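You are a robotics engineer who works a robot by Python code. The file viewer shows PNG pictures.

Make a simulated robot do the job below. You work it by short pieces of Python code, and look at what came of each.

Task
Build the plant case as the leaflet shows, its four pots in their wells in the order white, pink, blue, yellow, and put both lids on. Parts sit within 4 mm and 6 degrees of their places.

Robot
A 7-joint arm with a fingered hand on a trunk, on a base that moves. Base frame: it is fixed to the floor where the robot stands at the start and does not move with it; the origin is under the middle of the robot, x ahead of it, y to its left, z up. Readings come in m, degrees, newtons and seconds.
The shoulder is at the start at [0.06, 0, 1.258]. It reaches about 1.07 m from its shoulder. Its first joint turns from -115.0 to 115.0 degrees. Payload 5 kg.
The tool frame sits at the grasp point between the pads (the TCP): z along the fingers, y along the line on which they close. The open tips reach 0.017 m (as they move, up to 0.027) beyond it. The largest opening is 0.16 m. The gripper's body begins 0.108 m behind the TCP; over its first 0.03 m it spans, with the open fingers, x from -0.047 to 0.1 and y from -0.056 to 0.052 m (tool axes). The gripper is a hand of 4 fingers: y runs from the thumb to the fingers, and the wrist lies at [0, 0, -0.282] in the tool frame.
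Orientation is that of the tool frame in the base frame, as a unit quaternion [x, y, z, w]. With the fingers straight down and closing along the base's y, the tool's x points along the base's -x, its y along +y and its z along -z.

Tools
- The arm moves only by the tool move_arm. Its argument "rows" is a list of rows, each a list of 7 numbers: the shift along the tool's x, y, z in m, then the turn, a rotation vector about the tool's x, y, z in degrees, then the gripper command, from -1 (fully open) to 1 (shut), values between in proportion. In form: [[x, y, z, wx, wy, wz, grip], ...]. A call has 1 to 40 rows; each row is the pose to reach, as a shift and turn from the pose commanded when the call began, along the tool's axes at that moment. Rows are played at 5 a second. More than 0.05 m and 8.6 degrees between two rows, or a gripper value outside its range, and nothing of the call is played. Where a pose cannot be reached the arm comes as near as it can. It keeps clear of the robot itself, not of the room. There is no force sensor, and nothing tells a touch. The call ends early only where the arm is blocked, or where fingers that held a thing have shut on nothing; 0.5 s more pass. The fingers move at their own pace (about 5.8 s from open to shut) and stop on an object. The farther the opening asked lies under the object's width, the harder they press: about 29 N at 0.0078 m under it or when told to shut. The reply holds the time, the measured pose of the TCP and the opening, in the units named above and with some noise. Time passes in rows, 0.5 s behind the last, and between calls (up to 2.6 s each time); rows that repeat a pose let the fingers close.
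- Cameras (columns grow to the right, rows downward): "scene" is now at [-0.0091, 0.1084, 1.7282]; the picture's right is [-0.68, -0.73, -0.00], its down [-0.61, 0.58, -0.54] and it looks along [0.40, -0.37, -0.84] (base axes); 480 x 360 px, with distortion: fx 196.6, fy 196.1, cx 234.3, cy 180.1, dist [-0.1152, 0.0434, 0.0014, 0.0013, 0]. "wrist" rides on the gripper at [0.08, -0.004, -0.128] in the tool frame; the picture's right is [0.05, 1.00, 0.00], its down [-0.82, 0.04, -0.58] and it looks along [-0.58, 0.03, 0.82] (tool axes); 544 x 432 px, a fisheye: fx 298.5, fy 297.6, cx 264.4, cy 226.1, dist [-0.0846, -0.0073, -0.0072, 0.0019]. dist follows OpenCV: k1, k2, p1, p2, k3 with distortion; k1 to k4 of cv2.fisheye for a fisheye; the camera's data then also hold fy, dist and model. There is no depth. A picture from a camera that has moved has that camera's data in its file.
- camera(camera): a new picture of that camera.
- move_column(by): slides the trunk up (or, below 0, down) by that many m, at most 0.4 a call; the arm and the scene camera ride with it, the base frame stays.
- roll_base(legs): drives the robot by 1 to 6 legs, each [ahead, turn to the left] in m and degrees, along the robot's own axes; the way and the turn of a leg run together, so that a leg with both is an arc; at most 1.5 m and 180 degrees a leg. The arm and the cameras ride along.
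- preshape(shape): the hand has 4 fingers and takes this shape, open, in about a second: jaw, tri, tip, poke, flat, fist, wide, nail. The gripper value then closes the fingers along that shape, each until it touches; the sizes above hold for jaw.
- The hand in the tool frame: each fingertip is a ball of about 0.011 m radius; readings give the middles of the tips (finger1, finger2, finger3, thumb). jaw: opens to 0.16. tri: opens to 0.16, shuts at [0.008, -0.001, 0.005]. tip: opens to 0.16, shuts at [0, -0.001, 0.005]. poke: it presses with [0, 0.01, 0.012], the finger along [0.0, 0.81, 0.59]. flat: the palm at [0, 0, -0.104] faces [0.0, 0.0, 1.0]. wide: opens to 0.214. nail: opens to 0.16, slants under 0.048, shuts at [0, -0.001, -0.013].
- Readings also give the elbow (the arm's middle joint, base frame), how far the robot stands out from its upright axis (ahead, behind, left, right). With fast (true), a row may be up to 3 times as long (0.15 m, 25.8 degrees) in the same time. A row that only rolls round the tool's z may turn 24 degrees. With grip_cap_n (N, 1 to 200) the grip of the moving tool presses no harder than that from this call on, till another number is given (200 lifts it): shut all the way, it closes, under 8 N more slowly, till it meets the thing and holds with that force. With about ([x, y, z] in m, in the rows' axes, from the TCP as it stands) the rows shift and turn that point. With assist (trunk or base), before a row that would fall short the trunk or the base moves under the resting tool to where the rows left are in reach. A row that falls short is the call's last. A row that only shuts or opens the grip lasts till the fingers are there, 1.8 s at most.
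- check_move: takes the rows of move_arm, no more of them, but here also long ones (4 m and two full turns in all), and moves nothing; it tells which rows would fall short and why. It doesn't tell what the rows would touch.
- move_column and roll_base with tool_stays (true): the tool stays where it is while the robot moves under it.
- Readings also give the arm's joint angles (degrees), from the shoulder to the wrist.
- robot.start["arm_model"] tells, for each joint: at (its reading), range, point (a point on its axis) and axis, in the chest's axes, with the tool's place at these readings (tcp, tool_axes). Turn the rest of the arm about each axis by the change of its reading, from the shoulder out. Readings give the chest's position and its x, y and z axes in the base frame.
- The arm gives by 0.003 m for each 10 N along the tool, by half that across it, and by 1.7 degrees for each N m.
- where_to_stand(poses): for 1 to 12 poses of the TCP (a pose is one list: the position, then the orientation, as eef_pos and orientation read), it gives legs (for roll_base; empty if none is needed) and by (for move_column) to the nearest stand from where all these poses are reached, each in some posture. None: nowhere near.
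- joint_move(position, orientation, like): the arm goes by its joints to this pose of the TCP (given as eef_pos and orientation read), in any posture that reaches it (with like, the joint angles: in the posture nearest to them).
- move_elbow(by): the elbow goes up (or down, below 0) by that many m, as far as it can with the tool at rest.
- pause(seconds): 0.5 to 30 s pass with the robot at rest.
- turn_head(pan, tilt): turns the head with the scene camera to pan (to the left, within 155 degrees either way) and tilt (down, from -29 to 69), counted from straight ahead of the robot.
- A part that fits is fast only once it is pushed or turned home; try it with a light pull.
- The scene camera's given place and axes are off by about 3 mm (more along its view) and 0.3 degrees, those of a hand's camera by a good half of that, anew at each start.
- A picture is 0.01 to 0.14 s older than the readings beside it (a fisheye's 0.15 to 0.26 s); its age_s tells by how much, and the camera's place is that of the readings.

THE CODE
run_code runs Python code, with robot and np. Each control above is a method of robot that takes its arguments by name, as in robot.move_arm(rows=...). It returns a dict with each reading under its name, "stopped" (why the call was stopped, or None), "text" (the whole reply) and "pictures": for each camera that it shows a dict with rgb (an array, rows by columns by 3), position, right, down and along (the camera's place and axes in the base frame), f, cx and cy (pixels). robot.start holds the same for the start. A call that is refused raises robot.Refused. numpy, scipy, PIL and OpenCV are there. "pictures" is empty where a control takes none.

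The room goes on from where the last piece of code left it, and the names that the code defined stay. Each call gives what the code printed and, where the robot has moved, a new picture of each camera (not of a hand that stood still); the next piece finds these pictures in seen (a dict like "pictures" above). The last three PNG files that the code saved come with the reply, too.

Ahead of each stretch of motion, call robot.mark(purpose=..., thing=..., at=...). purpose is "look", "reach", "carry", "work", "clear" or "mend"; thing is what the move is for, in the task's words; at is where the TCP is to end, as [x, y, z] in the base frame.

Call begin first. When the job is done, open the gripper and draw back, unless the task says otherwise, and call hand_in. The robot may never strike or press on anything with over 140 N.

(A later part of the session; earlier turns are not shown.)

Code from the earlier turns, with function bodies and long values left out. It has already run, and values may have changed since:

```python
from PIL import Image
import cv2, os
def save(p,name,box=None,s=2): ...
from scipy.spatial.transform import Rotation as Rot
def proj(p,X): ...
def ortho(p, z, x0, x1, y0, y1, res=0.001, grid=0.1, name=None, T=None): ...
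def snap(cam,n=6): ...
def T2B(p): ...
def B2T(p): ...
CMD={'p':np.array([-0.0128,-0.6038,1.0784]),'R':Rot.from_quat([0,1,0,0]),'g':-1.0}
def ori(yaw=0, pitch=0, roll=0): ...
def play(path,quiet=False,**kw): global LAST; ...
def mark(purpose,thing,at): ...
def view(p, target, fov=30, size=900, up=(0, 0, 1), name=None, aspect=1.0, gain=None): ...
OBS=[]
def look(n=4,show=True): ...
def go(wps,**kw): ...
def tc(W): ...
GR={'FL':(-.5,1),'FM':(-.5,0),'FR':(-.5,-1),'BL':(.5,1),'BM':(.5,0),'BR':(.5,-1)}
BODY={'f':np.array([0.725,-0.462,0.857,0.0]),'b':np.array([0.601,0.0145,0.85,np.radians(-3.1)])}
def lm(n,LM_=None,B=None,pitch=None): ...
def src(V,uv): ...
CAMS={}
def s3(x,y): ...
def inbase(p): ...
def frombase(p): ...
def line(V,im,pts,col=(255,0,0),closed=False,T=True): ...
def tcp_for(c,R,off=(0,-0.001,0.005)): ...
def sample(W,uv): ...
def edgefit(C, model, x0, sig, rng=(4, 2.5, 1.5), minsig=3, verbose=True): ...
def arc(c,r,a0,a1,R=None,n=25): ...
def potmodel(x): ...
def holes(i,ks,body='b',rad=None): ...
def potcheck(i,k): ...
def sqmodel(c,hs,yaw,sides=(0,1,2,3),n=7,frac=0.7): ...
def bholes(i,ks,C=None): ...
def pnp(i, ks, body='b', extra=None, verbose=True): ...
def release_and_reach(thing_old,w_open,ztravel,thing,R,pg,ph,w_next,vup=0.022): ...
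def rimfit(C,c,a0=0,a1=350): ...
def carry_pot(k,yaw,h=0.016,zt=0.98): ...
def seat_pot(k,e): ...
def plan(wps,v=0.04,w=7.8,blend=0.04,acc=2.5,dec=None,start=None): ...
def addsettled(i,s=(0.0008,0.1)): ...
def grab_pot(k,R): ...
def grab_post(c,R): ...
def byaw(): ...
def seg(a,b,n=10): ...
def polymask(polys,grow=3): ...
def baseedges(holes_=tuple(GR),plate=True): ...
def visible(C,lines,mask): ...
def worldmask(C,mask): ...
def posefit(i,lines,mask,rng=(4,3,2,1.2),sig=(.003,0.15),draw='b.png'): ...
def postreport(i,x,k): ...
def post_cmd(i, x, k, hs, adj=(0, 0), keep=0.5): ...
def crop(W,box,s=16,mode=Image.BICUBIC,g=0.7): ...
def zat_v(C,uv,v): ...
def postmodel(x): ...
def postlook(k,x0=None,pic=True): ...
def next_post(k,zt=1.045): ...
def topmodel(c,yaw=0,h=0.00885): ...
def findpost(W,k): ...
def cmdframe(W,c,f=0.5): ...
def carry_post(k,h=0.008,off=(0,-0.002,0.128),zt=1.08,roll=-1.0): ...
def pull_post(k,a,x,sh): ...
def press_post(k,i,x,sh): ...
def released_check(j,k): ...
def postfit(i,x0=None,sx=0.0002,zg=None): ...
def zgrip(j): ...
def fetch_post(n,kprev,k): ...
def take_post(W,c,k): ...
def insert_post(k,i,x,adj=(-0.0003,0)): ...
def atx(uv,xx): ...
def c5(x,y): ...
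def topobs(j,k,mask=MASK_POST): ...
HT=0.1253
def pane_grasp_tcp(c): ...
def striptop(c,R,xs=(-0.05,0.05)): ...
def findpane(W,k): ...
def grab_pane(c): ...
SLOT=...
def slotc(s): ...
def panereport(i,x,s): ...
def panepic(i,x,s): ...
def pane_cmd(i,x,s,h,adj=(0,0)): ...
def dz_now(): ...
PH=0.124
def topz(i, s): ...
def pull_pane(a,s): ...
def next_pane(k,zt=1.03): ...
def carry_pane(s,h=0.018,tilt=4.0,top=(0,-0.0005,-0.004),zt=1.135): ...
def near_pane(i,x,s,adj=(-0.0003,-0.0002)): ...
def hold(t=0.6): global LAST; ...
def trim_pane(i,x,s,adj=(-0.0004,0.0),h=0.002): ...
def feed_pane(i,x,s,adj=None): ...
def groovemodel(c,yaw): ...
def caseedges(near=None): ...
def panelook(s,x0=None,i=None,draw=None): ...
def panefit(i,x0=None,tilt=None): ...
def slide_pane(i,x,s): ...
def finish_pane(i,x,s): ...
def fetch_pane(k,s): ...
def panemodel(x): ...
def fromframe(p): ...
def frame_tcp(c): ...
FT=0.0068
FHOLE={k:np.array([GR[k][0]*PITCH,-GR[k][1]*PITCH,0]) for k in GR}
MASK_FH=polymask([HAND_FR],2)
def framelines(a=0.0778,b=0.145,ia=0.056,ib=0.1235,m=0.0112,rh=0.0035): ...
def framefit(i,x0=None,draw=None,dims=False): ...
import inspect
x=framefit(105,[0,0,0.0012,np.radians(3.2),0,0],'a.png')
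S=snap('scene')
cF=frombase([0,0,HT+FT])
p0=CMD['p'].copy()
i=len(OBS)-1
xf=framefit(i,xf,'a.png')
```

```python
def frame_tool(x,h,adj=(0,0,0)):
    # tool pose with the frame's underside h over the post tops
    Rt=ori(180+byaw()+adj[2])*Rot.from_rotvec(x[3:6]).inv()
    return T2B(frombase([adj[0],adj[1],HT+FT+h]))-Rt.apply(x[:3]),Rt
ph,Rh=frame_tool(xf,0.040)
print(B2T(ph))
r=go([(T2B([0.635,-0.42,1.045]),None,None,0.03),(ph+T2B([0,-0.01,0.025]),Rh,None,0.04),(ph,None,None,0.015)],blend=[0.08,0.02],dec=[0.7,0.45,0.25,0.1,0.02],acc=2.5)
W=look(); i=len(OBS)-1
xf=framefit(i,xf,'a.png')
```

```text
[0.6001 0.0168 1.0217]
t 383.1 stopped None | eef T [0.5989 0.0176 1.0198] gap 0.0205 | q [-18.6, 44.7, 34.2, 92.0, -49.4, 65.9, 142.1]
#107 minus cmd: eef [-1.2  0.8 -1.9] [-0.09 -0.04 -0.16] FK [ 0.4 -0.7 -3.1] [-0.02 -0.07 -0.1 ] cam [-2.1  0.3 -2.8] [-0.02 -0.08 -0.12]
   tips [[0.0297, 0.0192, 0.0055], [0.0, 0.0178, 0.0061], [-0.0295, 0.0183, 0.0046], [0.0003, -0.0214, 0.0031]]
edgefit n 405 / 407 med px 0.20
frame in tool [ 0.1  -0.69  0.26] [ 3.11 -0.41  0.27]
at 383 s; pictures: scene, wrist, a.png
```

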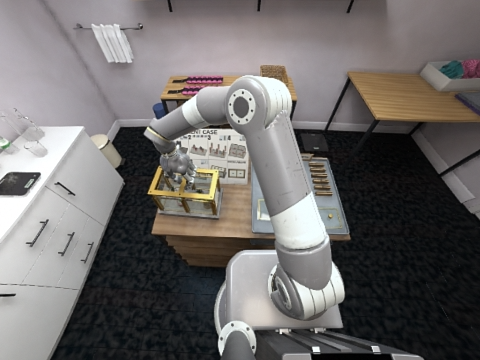

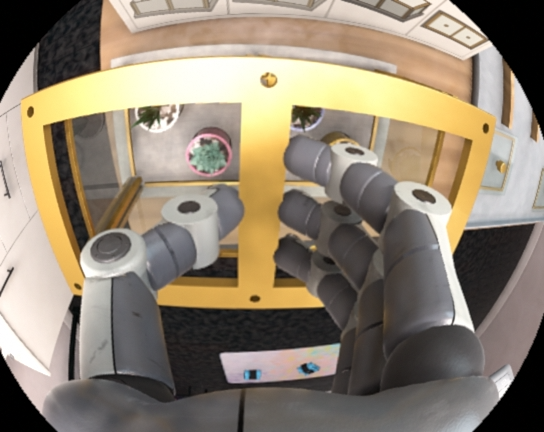

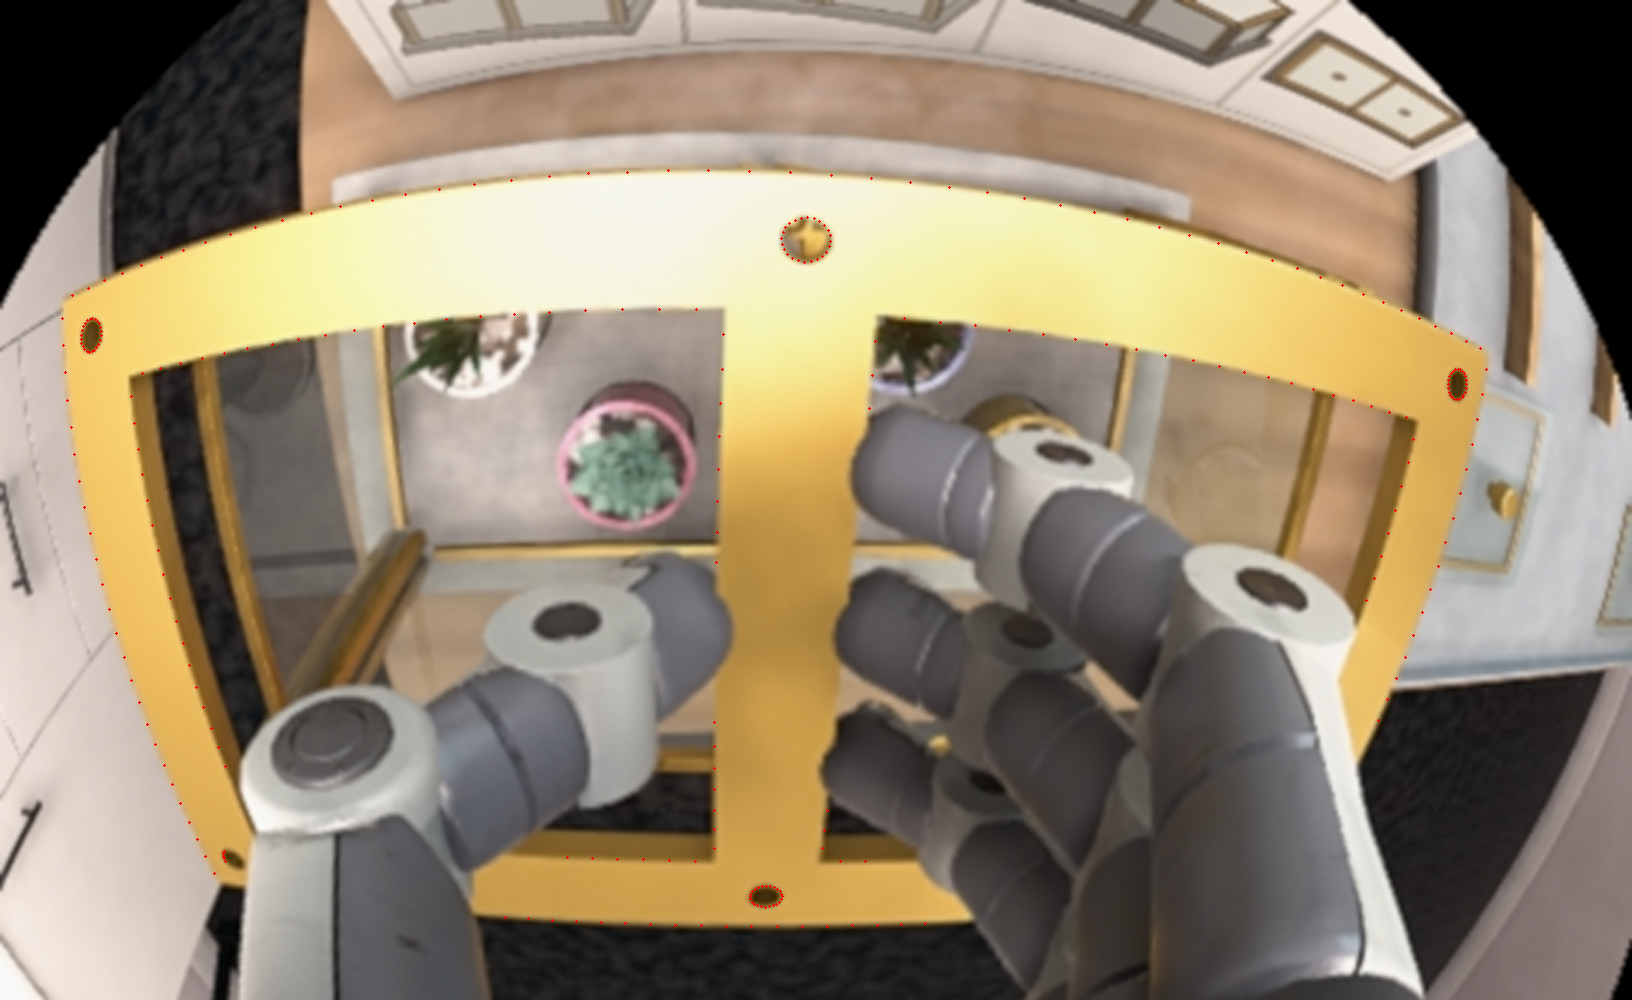

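```python
print(SLOT, PH)
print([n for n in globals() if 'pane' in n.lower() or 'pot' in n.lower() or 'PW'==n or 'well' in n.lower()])
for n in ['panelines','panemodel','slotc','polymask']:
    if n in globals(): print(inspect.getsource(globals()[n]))
def framemask(i,x,grow=2):
    W=OBS[i]; Ct=tc(W); m=MASK_FH.copy(); Rx=Rot.from_rotvec(x[3:]); a,b,ia,ib,mm=0.0778,0.145,0.056,0.1235,0.0112
    f=np.zeros_like(m)
    for (x0,x1,y0,y1) in ((ia,a,-b,b),(-a,-ia,-b,b),(-a,a,ib,b),(-a,a,-b,-ib),(-a,a,-mm,mm)):
        for z in (0,FT/2,FT):
            P=np.concatenate([seg([x0,y0,z],[x0,y1,z],30),seg([x0,y1,z],[x1,y1,z],30),seg([x1,y1,z],[x1,y0,z],30),seg([x1,y0,z],[x0,y0,z],30)])
            cv2.fillPoly(f,[proj(Ct,x[:3]+Rx.apply(P)).round().astype(np.int32)],1)
    f=cv2.dilate(f,np.ones((2*grow+1,)*2,np.uint8))
    return ((m>0)|(f>0)).astype(np.uint8)
M=framemask(i,xf)
posefit(i,baseedges(()),M,sig=(.003,0.05),draw='b.png');
```

```text
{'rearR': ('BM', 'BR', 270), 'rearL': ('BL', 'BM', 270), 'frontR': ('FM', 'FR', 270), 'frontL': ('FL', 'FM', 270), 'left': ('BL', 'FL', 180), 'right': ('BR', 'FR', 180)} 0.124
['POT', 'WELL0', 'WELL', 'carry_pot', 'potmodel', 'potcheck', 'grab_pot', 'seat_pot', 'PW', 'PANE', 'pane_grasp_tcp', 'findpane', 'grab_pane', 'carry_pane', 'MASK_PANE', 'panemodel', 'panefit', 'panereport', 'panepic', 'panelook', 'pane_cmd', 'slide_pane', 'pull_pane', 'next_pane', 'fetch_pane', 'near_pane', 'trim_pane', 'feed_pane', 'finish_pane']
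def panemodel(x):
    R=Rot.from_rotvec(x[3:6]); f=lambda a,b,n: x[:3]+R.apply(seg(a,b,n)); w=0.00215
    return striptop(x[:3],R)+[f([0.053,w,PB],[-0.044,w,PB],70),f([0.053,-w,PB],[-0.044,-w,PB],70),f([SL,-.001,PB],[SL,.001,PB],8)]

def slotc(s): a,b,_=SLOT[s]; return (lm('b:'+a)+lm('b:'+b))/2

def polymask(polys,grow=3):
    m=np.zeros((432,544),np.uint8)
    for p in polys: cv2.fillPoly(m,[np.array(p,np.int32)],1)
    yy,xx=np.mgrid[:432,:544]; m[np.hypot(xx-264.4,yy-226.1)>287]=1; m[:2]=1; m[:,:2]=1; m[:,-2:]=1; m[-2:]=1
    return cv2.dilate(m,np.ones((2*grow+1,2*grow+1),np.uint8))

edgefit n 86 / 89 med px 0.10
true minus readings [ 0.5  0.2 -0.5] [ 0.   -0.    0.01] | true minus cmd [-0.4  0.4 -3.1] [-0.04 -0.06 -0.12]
at 383 s; pictures: b.png
```

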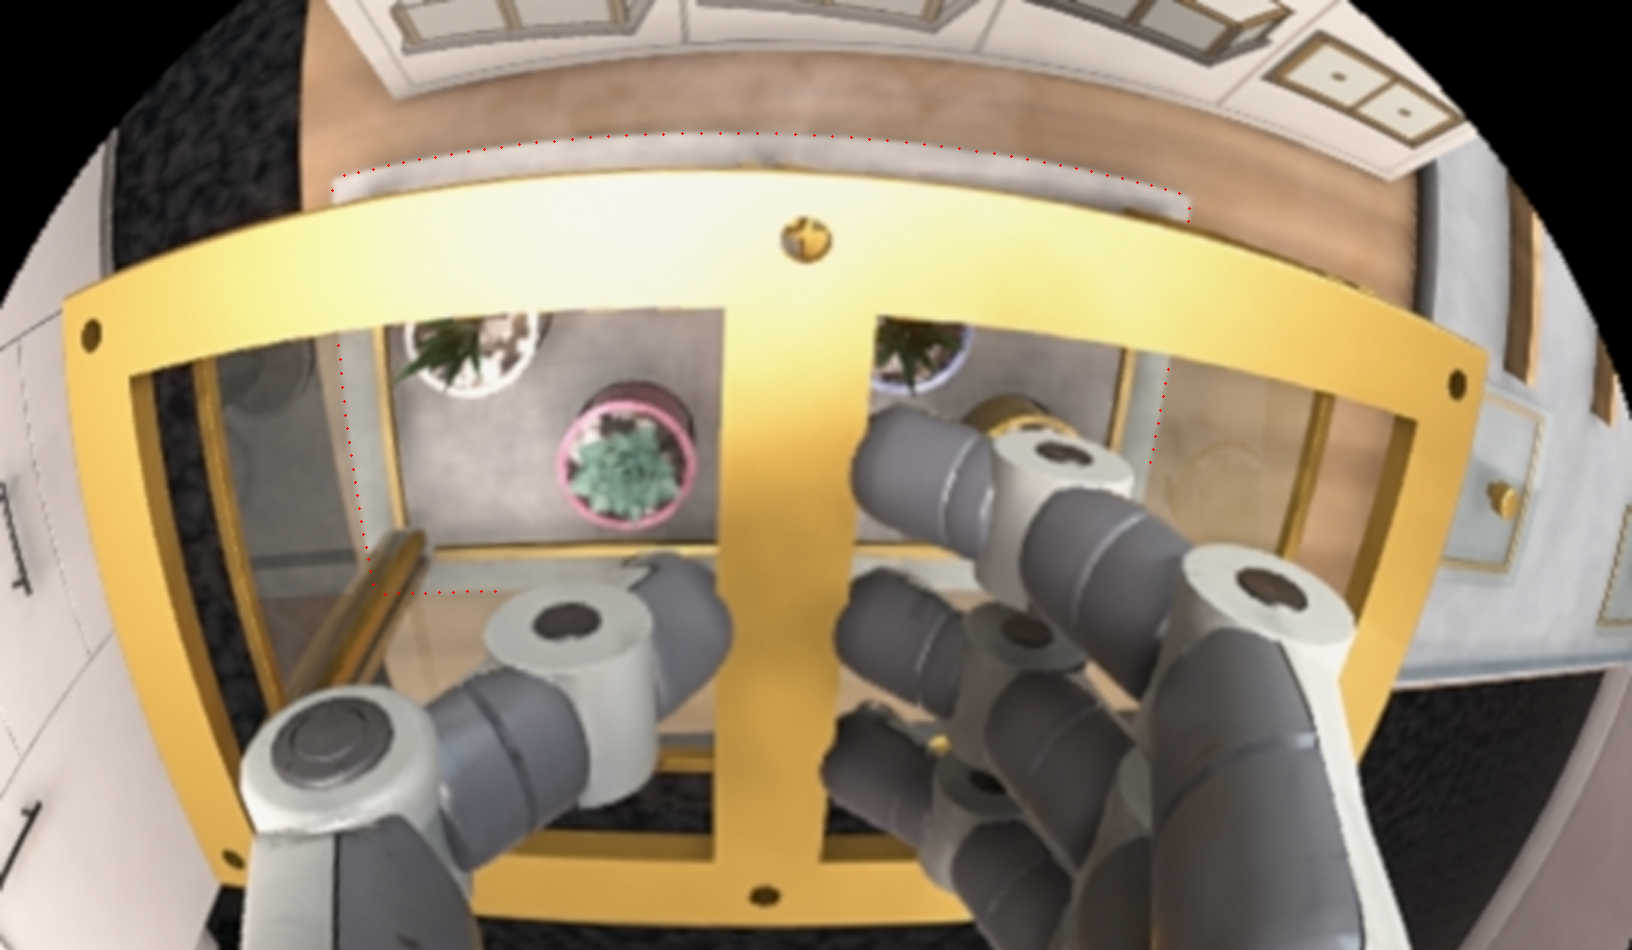

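```python
def tobase(PT): 
    return Rot.from_euler('z',-BODY['b'][3]).apply(np.asarray(PT)-BODY['b'][:3])
def framereport(i,x):
    pt,Rt=OBS[i]['true']; Rx=Rot.from_rotvec(x[3:]); out={}
    for k in GR:
        h=tobase(B2T(pt+Rt.apply(x[:3]+Rx.apply(FHOLE[k]+[0,0,FT]))))-tobase(lm('b:'+k))-[0,0,HT]; out[k]=h
        print(k,np.round(h*1000,1),end=' | ')
    print(' mean',np.round(np.mean(list(out.values()),0)*1000,2)); return out
framereport(i,xf)
def holepic(i,x,name='a.png'):
    W=OBS[i]; C=CAMS[i]; pt,Rt=W['true']; Rx=Rot.from_rotvec(x[3:]); tiles=[]
    for k in ['BL','BM','BR','FL','FM']:
        hc=pt+Rt.apply(x[:3]+Rx.apply(FHOLE[k]))
        q=view(dict(C,rgb=W['rgb']),hc,fov=8,size=400,up=T2B([1,0,0])); im=q['rgb'].copy()
        for z,rr,col in ((0.014,0.0012,(255,0,0)),(0.0,0.003,(0,0,255))):
            for u in proj(q,T2B(arc(lm('b:'+k)+[0,0,HT+z],rr,0,345,n=16))): cv2.circle(im,tuple(int(a) for a in u.round()),1,col,-1)
        tiles.append(im)
    tiles.append(np.zeros_like(im))
    Image.fromarray(np.vstack([np.hstack(tiles[:3]),np.hstack(tiles[3:])])).save(name)
holepic(i,xf)
```

```text
FL [ 1.3  1.6 35.8] | FM [-0.5  1.6 37.5] | FR [-2.2  1.6 39.1] | BL [ 1.3 -0.2 34.9] | BM [-0.5 -0.2 36.5] | BR [-2.2 -0.1 38.2] |  mean [-0.49  0.73 36.99]
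at 383 s; pictures: a.png
```

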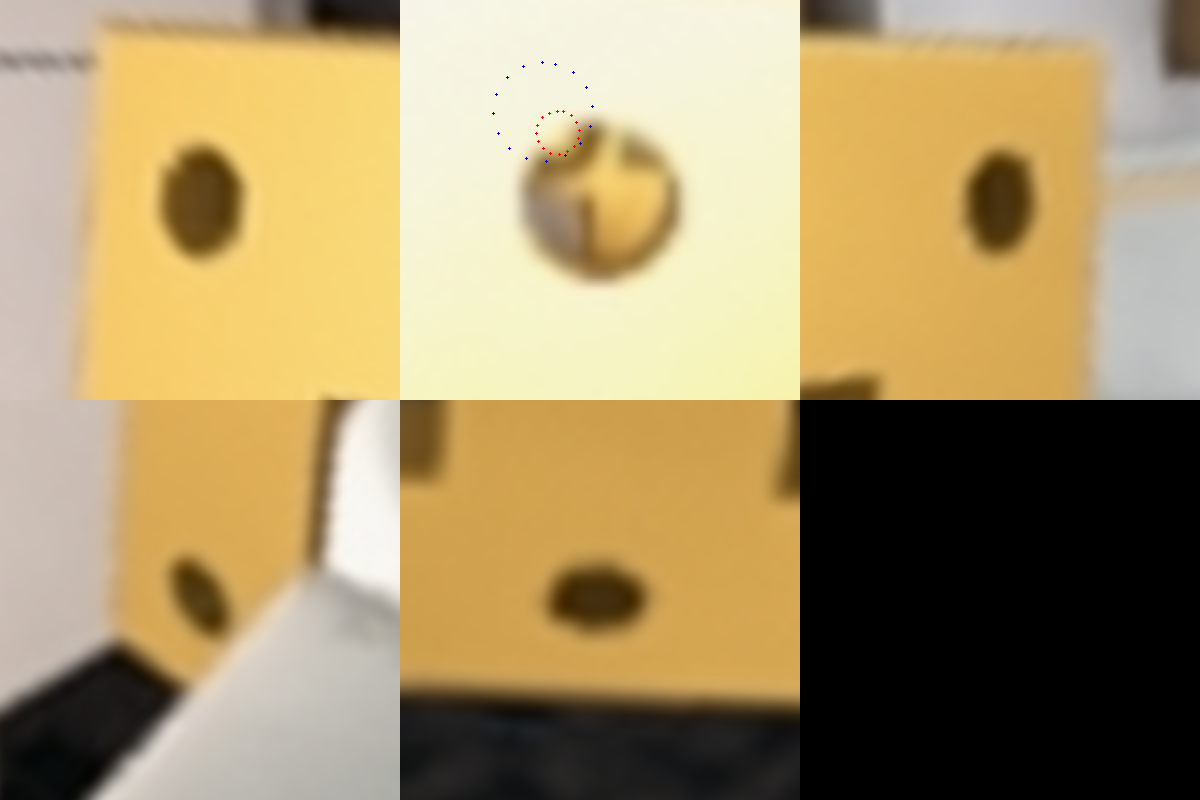

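```python
def frame_cmd(i,x,h,adj=(0,0,0)):
    W=OBS[i]; pt,Rt=W['true']; pc,Rc=W['cmd']; p,R=frame_tool(x,h,adj)
    return p-(pt-pc),(Rt*Rc.inv()).inv()*R
def framelook(draw=True):
    global i,xf
    W=look(); i=len(OBS)-1
    xf=framefit(i,xf,None)
    posefit(i,baseedges(()),framemask(i,xf),sig=(.003,0.05),draw='b.png' if draw else None)
    o=framereport(i,xf)
    if draw: holepic(i,xf)
    return o
p,R=frame_cmd(i,xf,0.018)
r=go([(p,R,None,0.008)],dec=[0.7,0.45,0.25,0.1,0.02],acc=2)
o=framelook()
```

```text
t 384.8 stopped None | eef T [0.6011 0.0153 1.0012] gap 0.0205 | q [-18.1, 46.0, 34.6, 93.1, -50.7, 63.2, 144.0]
#108 minus cmd: eef [ 0.6 -0.7 -1.5] [-0.23 -0.08 -0.42] FK [ 1.1 -0.  -2.4] [-0.23 -0.08 -0.27] cam [ 0.3 -1.2 -1.8] [-0.2  -0.02 -0.28]
   tips [[0.0297, 0.0192, 0.0055], [0.0, 0.0178, 0.0061], [-0.0295, 0.0183, 0.0046], [0.0003, -0.0214, 0.0031]]
edgefit n 412 / 416 med px 0.20
frame in tool [ 0.07 -0.7   0.26] [ 3.09 -0.41  0.28]
edgefit n 85 / 89 med px 0.10
true minus readings [-1.1  1.  -0.5] [ 0.01 -0.   -0.01] | true minus cmd [-0.4  0.4 -2.4] [-0.21 -0.06 -0.33]
FL [ 0.5  0.3 18.2] | FM [-0.   0.3 18.7] | FR [-0.6  0.3 19.2] | BL [ 0.5 -0.3 18.2] | BM [-0.  -0.3 18.7] | BR [-0.6 -0.3 19.2] |  mean [-0.03 -0.01 18.7 ]
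at 385 s; pictures: scene, wrist, b.png, a.png
```

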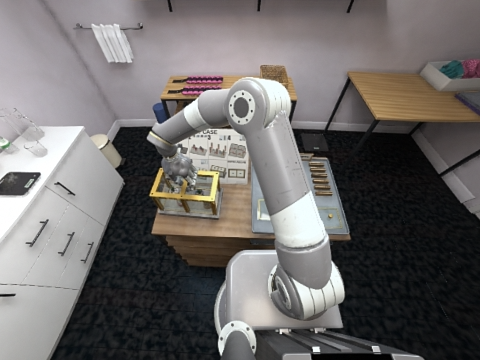

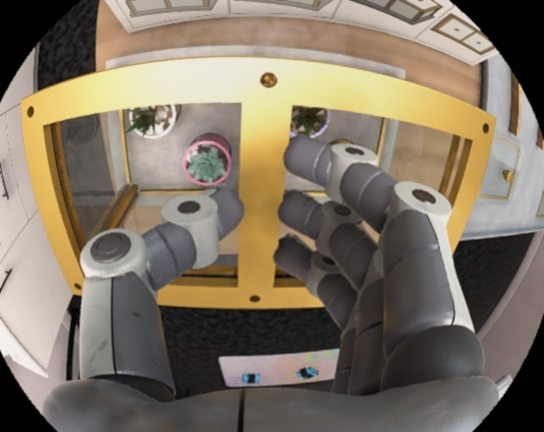

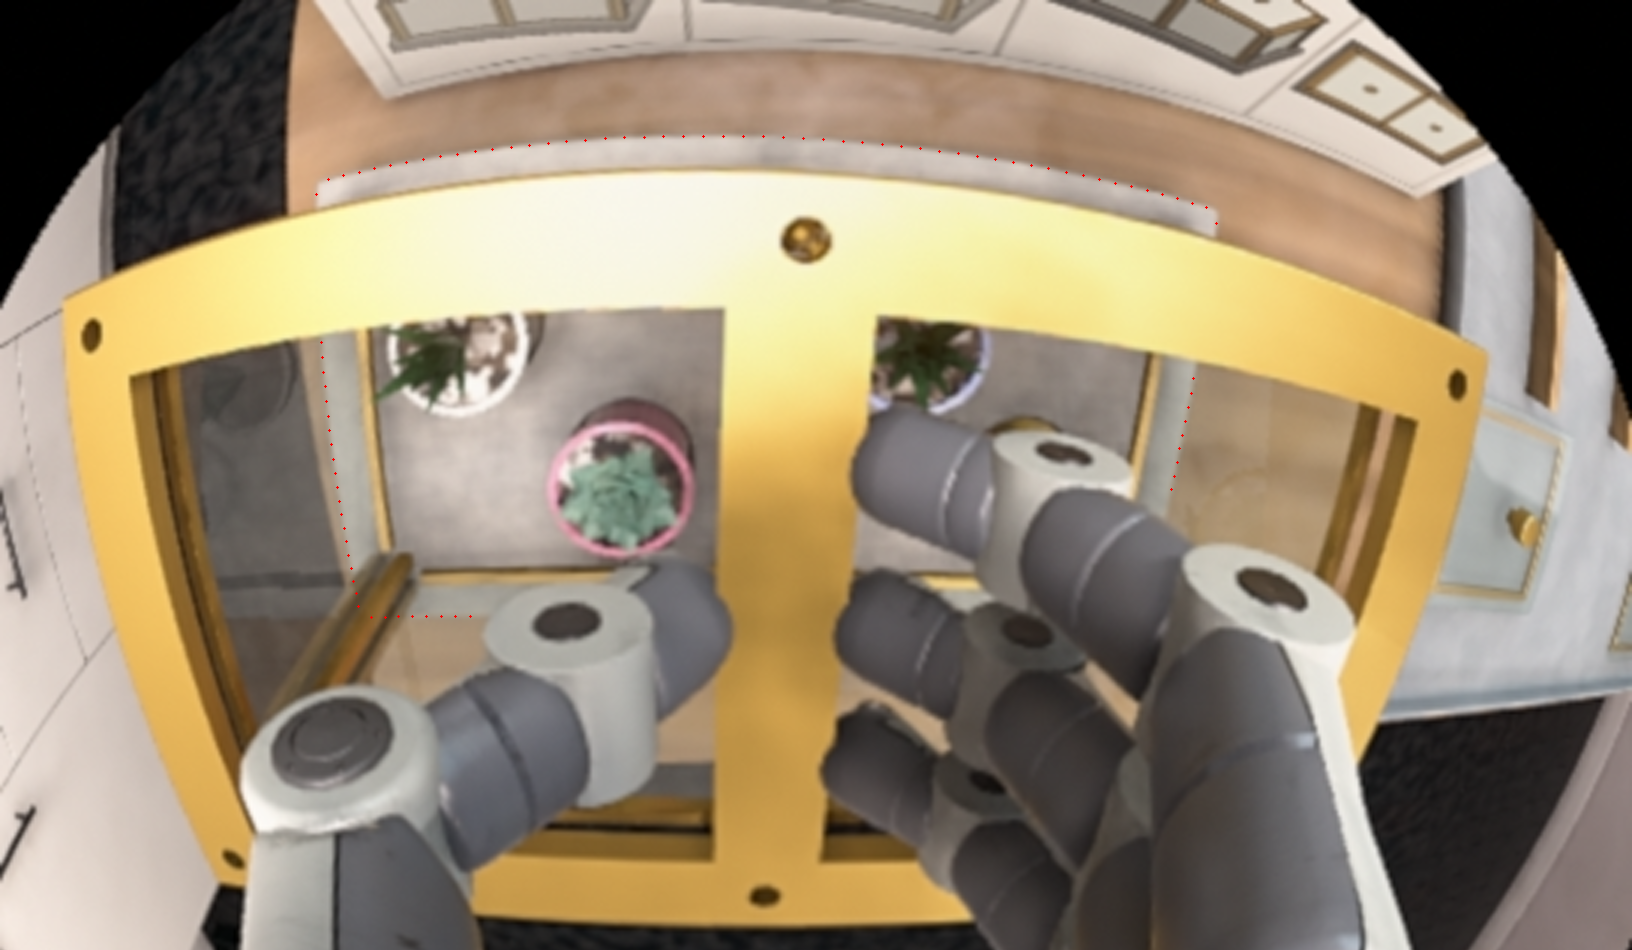

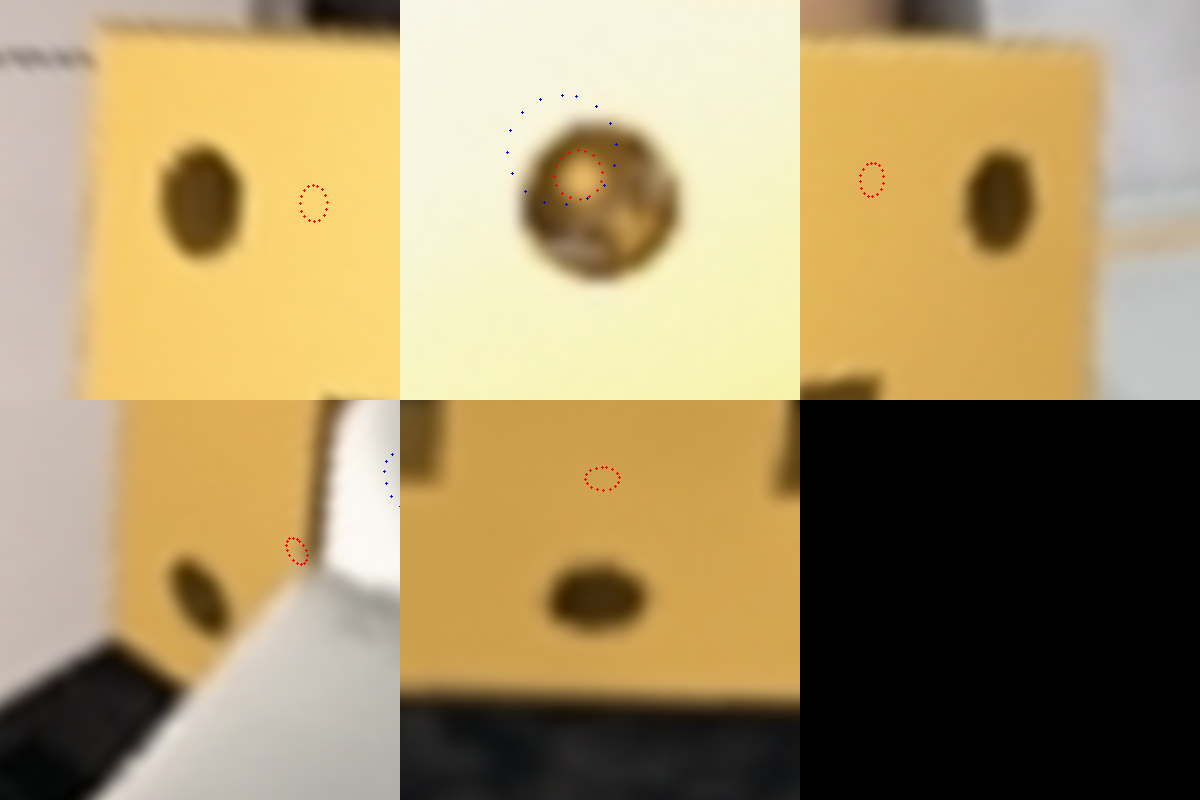

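```python
p=CMD['p']+[0,0,-0.015]; R=Rot.from_rotvec(T2B([0.12,0,0.2]),degrees=True)*CMD['R']
r=go([(p,R,None,0.003)],dec=[0.7,0.4,0.1],acc=2)
o=framelook()
```

```text
t 386.8 stopped None | eef T [0.6007 0.0169 0.987 ] gap 0.0199 | q [-18.7, 47.4, 33.9, 93.0, -51.0, 61.8, 144.5]
#109 minus cmd: eef [ 0.2  0.9 -0.7] [-0.37  0.05  0.08] FK [ 0.6  1.  -2.3] [-0.39  0.03  0.04] cam [-1.8  0.2 -0.5] [-0.36  0.07 -0.06]
   tips [[0.0297, 0.0192, 0.0055], [0.0, 0.0178, 0.0061], [-0.0295, 0.0183, 0.0046], [0.0003, -0.0214, 0.0031]]
edgefit n 409 / 416 med px 0.20
frame in tool [ 0.12 -0.81  0.44] [ 2.63 -0.92  0.56]
edgefit n 87 / 91 med px 0.10
true minus readings [-0.1  0.4  0.5] [ 0.01  0.   -0.01] | true minus cmd [-0.4  1.1 -0.7] [-0.36  0.05  0.01]
FL [-0.1  0.7  4.4] | FM [-0.1  0.7  6. ] | FR [-0.   0.7  7.6] | BL [-0.1  0.7  2.9] | BM [-0.1  0.7  4.6] | BR [-0.   0.7  6.2] |  mean [-0.06  0.71  5.28]
at 387 s; pictures: scene, wrist, b.png, a.png
```

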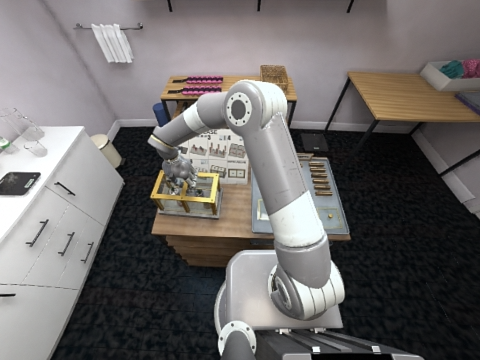

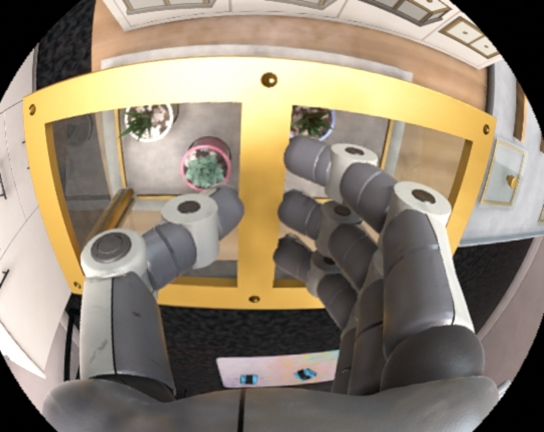

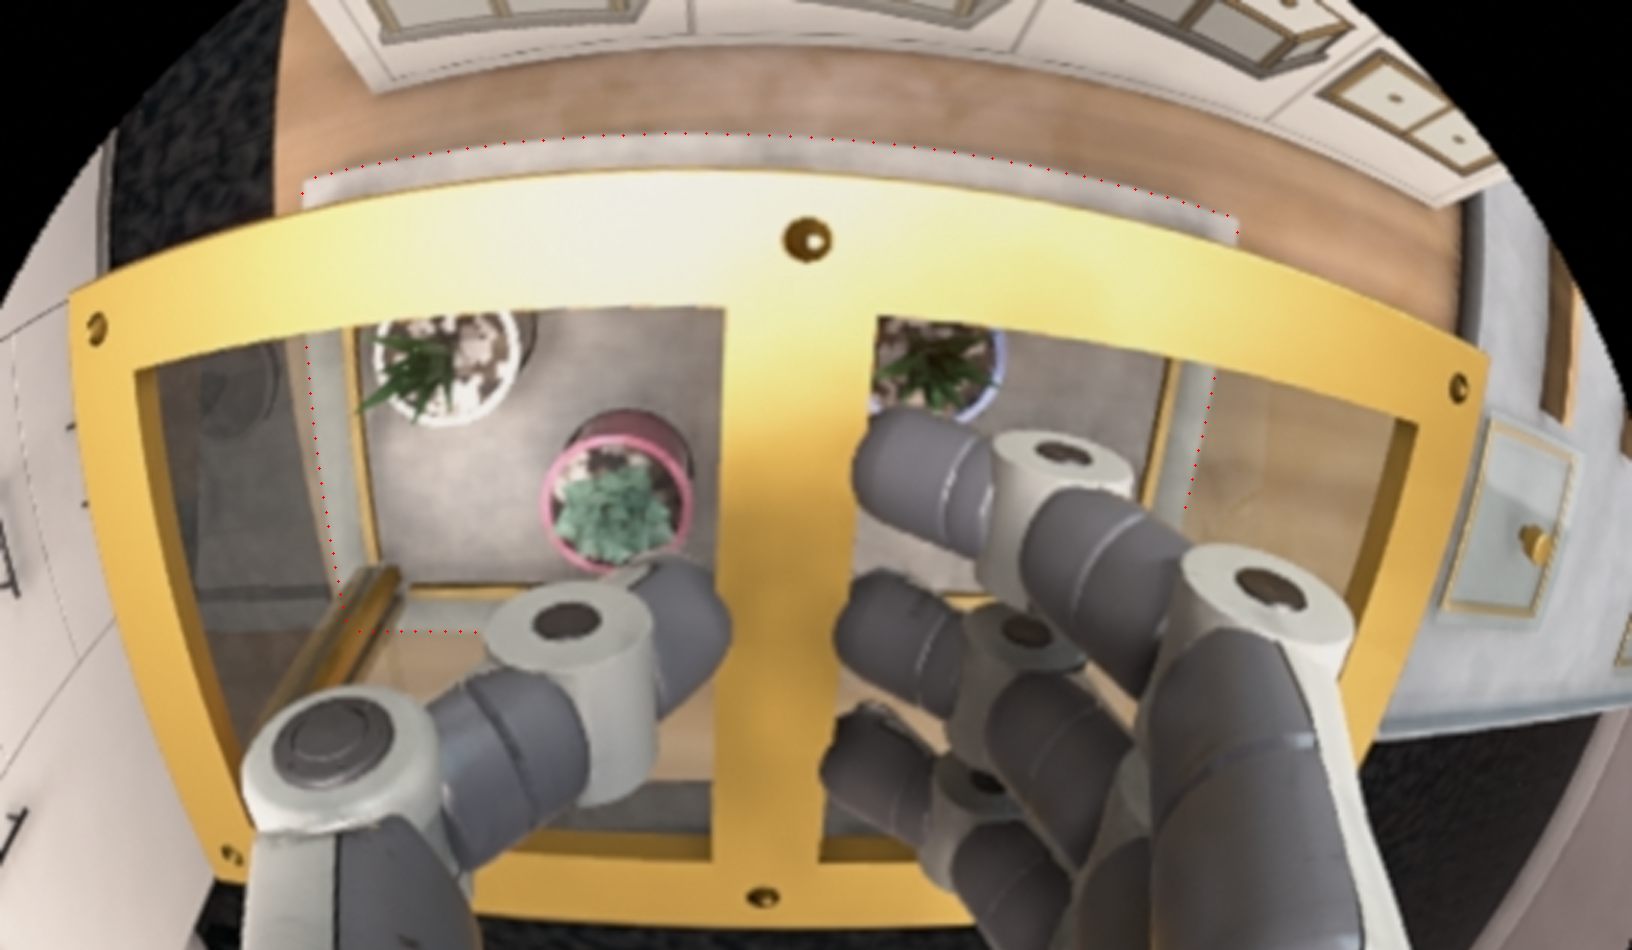

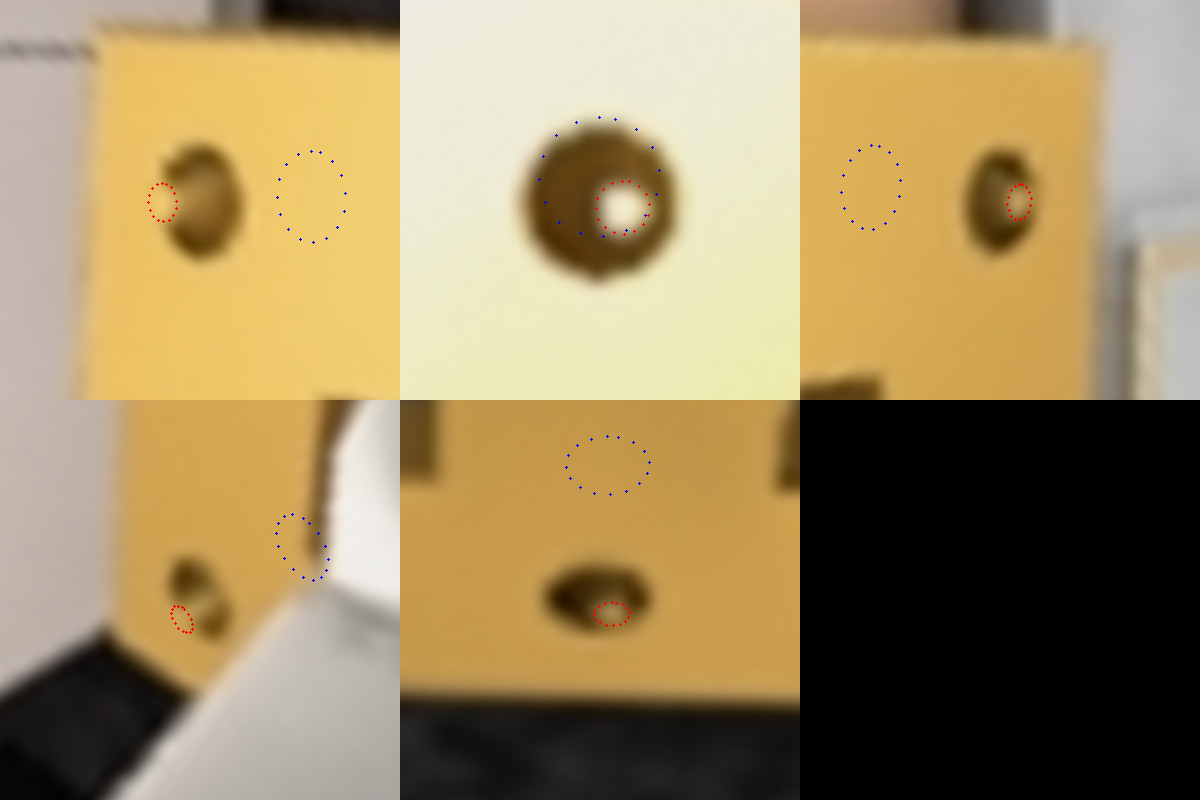

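```python
mark('work','top frame',T2B(cF))
p=CMD['p']+T2B([0,-0.0003,-0.0065])
r=go([(p,None,None,0.002)],dec=[0.7,0.3],acc=1.5)
o=framelook()
```

```text
t 387.9 stopped None | eef T [0.5997 0.0169 0.9833] gap 0.0198 | q [-18.8, 47.6, 33.7, 93.2, -51.0, 61.0, 144.9]
#110 minus cmd: eef [-0.8  1.3  2.1] [-0.11 -0.15  0.08] FK [-1.6  2.   1.1] [-0.16 -0.16  0.12] cam [-1.   0.7  2.6] [-0.18 -0.22  0.  ]
   tips [[0.0297, 0.0192, 0.0055], [0.0003, 0.0182, 0.0047], [-0.0295, 0.0183, 0.0046], [0.0003, -0.0214, 0.0031]]
edgefit n 405 / 417 med px 0.18
frame in tool [ 0.13 -0.83 -0.04] [ 3.1  -0.66  0.6 ]
edgefit n 88 / 91 med px 0.10
true minus readings [ 0.7 -0.2  0.4] [ 0.01 -0.   -0.03] | true minus cmd [-0.4  1.1  2.3] [-0.14 -0.17  0.04]
FL [-0.   0.5  2.4] | FM [0.  0.5 2.4] | FR [0.1 0.5 2.4] | BL [-0.   0.6  2.1] | BM [0.  0.6 2.1] | BR [0.1 0.6 2.1] |  mean [0.03 0.57 2.23]
at 388 s; pictures: scene, wrist, b.png, a.png
```

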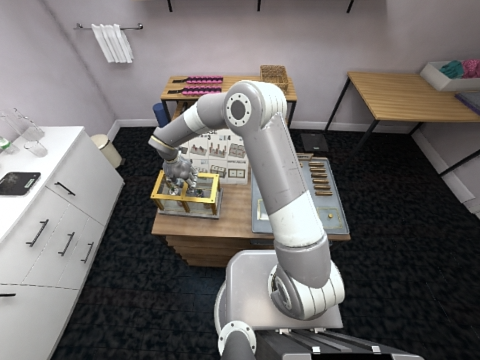

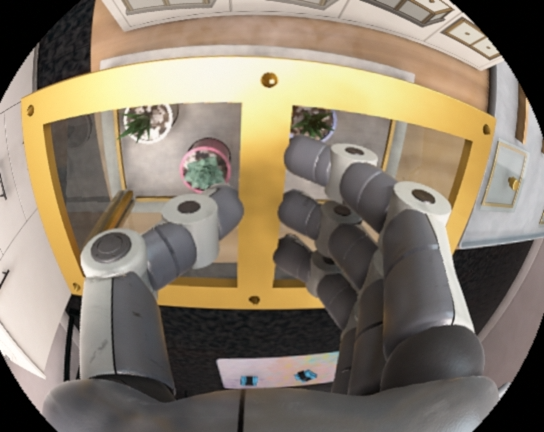

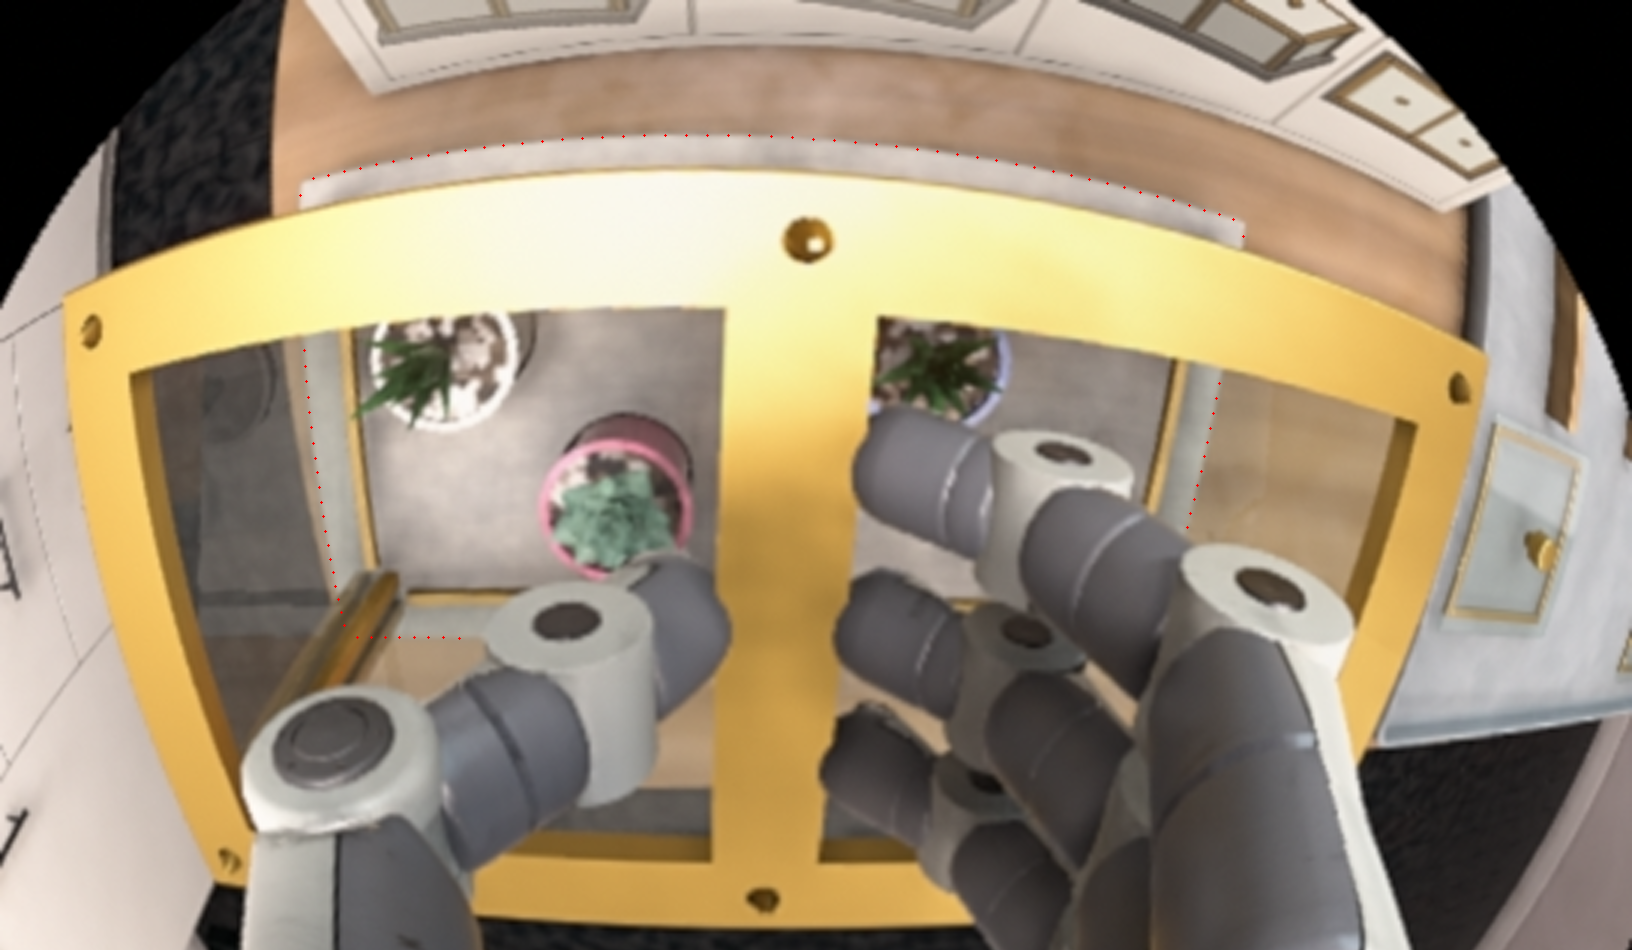

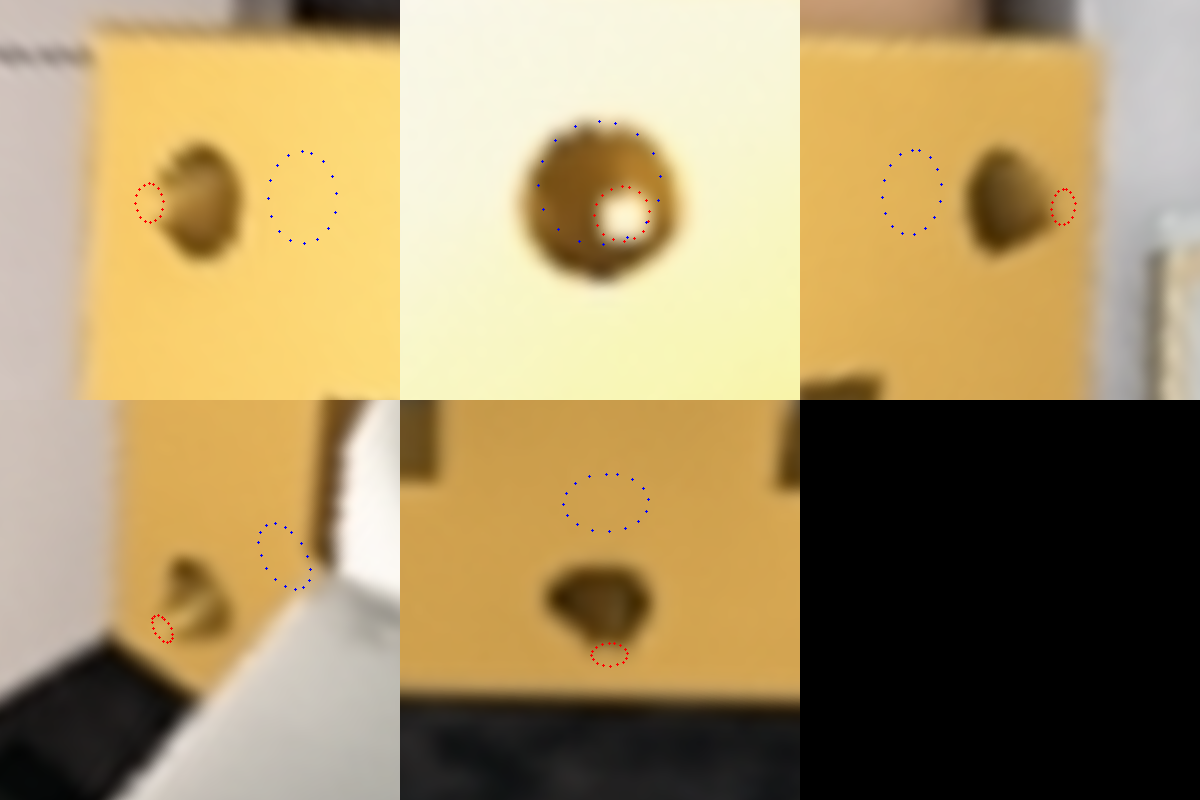

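```python
p=CMD['p']+T2B([0,-0.0003,-0.005])
r=go([(p,None,None,0.002)],dec=[0.7,0.3],acc=1.5)
o=framelook()
```

```text
t 388.8 stopped None | eef T [0.6002 0.0155 0.9823] gap 0.0203 | q [-18.9, 47.7, 33.5, 93.1, -51.0, 60.8, 145.0]
#111 minus cmd: eef [-0.3  0.1  6.1] [ 0.03 -0.24  0.09] FK [1.2 1.  5.7] [-0.1  -0.32  0.05] cam [-0.3  1.9  7.1] [-0.01 -0.29 -0.11]
   tips [[0.0297, 0.0192, 0.0055], [0.0003, 0.0182, 0.0047], [-0.0295, 0.0183, 0.0046], [0.0003, -0.0214, 0.0031]]
edgefit n 402 / 420 med px 0.20
frame in tool [ 0.15 -0.81 -0.84] [ 3.   -0.77  0.6 ]
edgefit n 88 / 90 med px 0.10
true minus readings [-0.6  0.2  0.3] [0.01 0.   0.  ] | true minus cmd [-0.4  1.3  6.5] [-0.02 -0.28  0.01]
FL [0.1 0.5 2.5] | FM [0.  0.5 2.4] | FR [0.  0.5 2.3] | BL [0.1 0.4 2.2] | BM [0.  0.4 2.1] | BR [0.  0.4 2. ] |  mean [0.04 0.45 2.25]
at 389 s; pictures: scene, wrist, b.png, a.png
```

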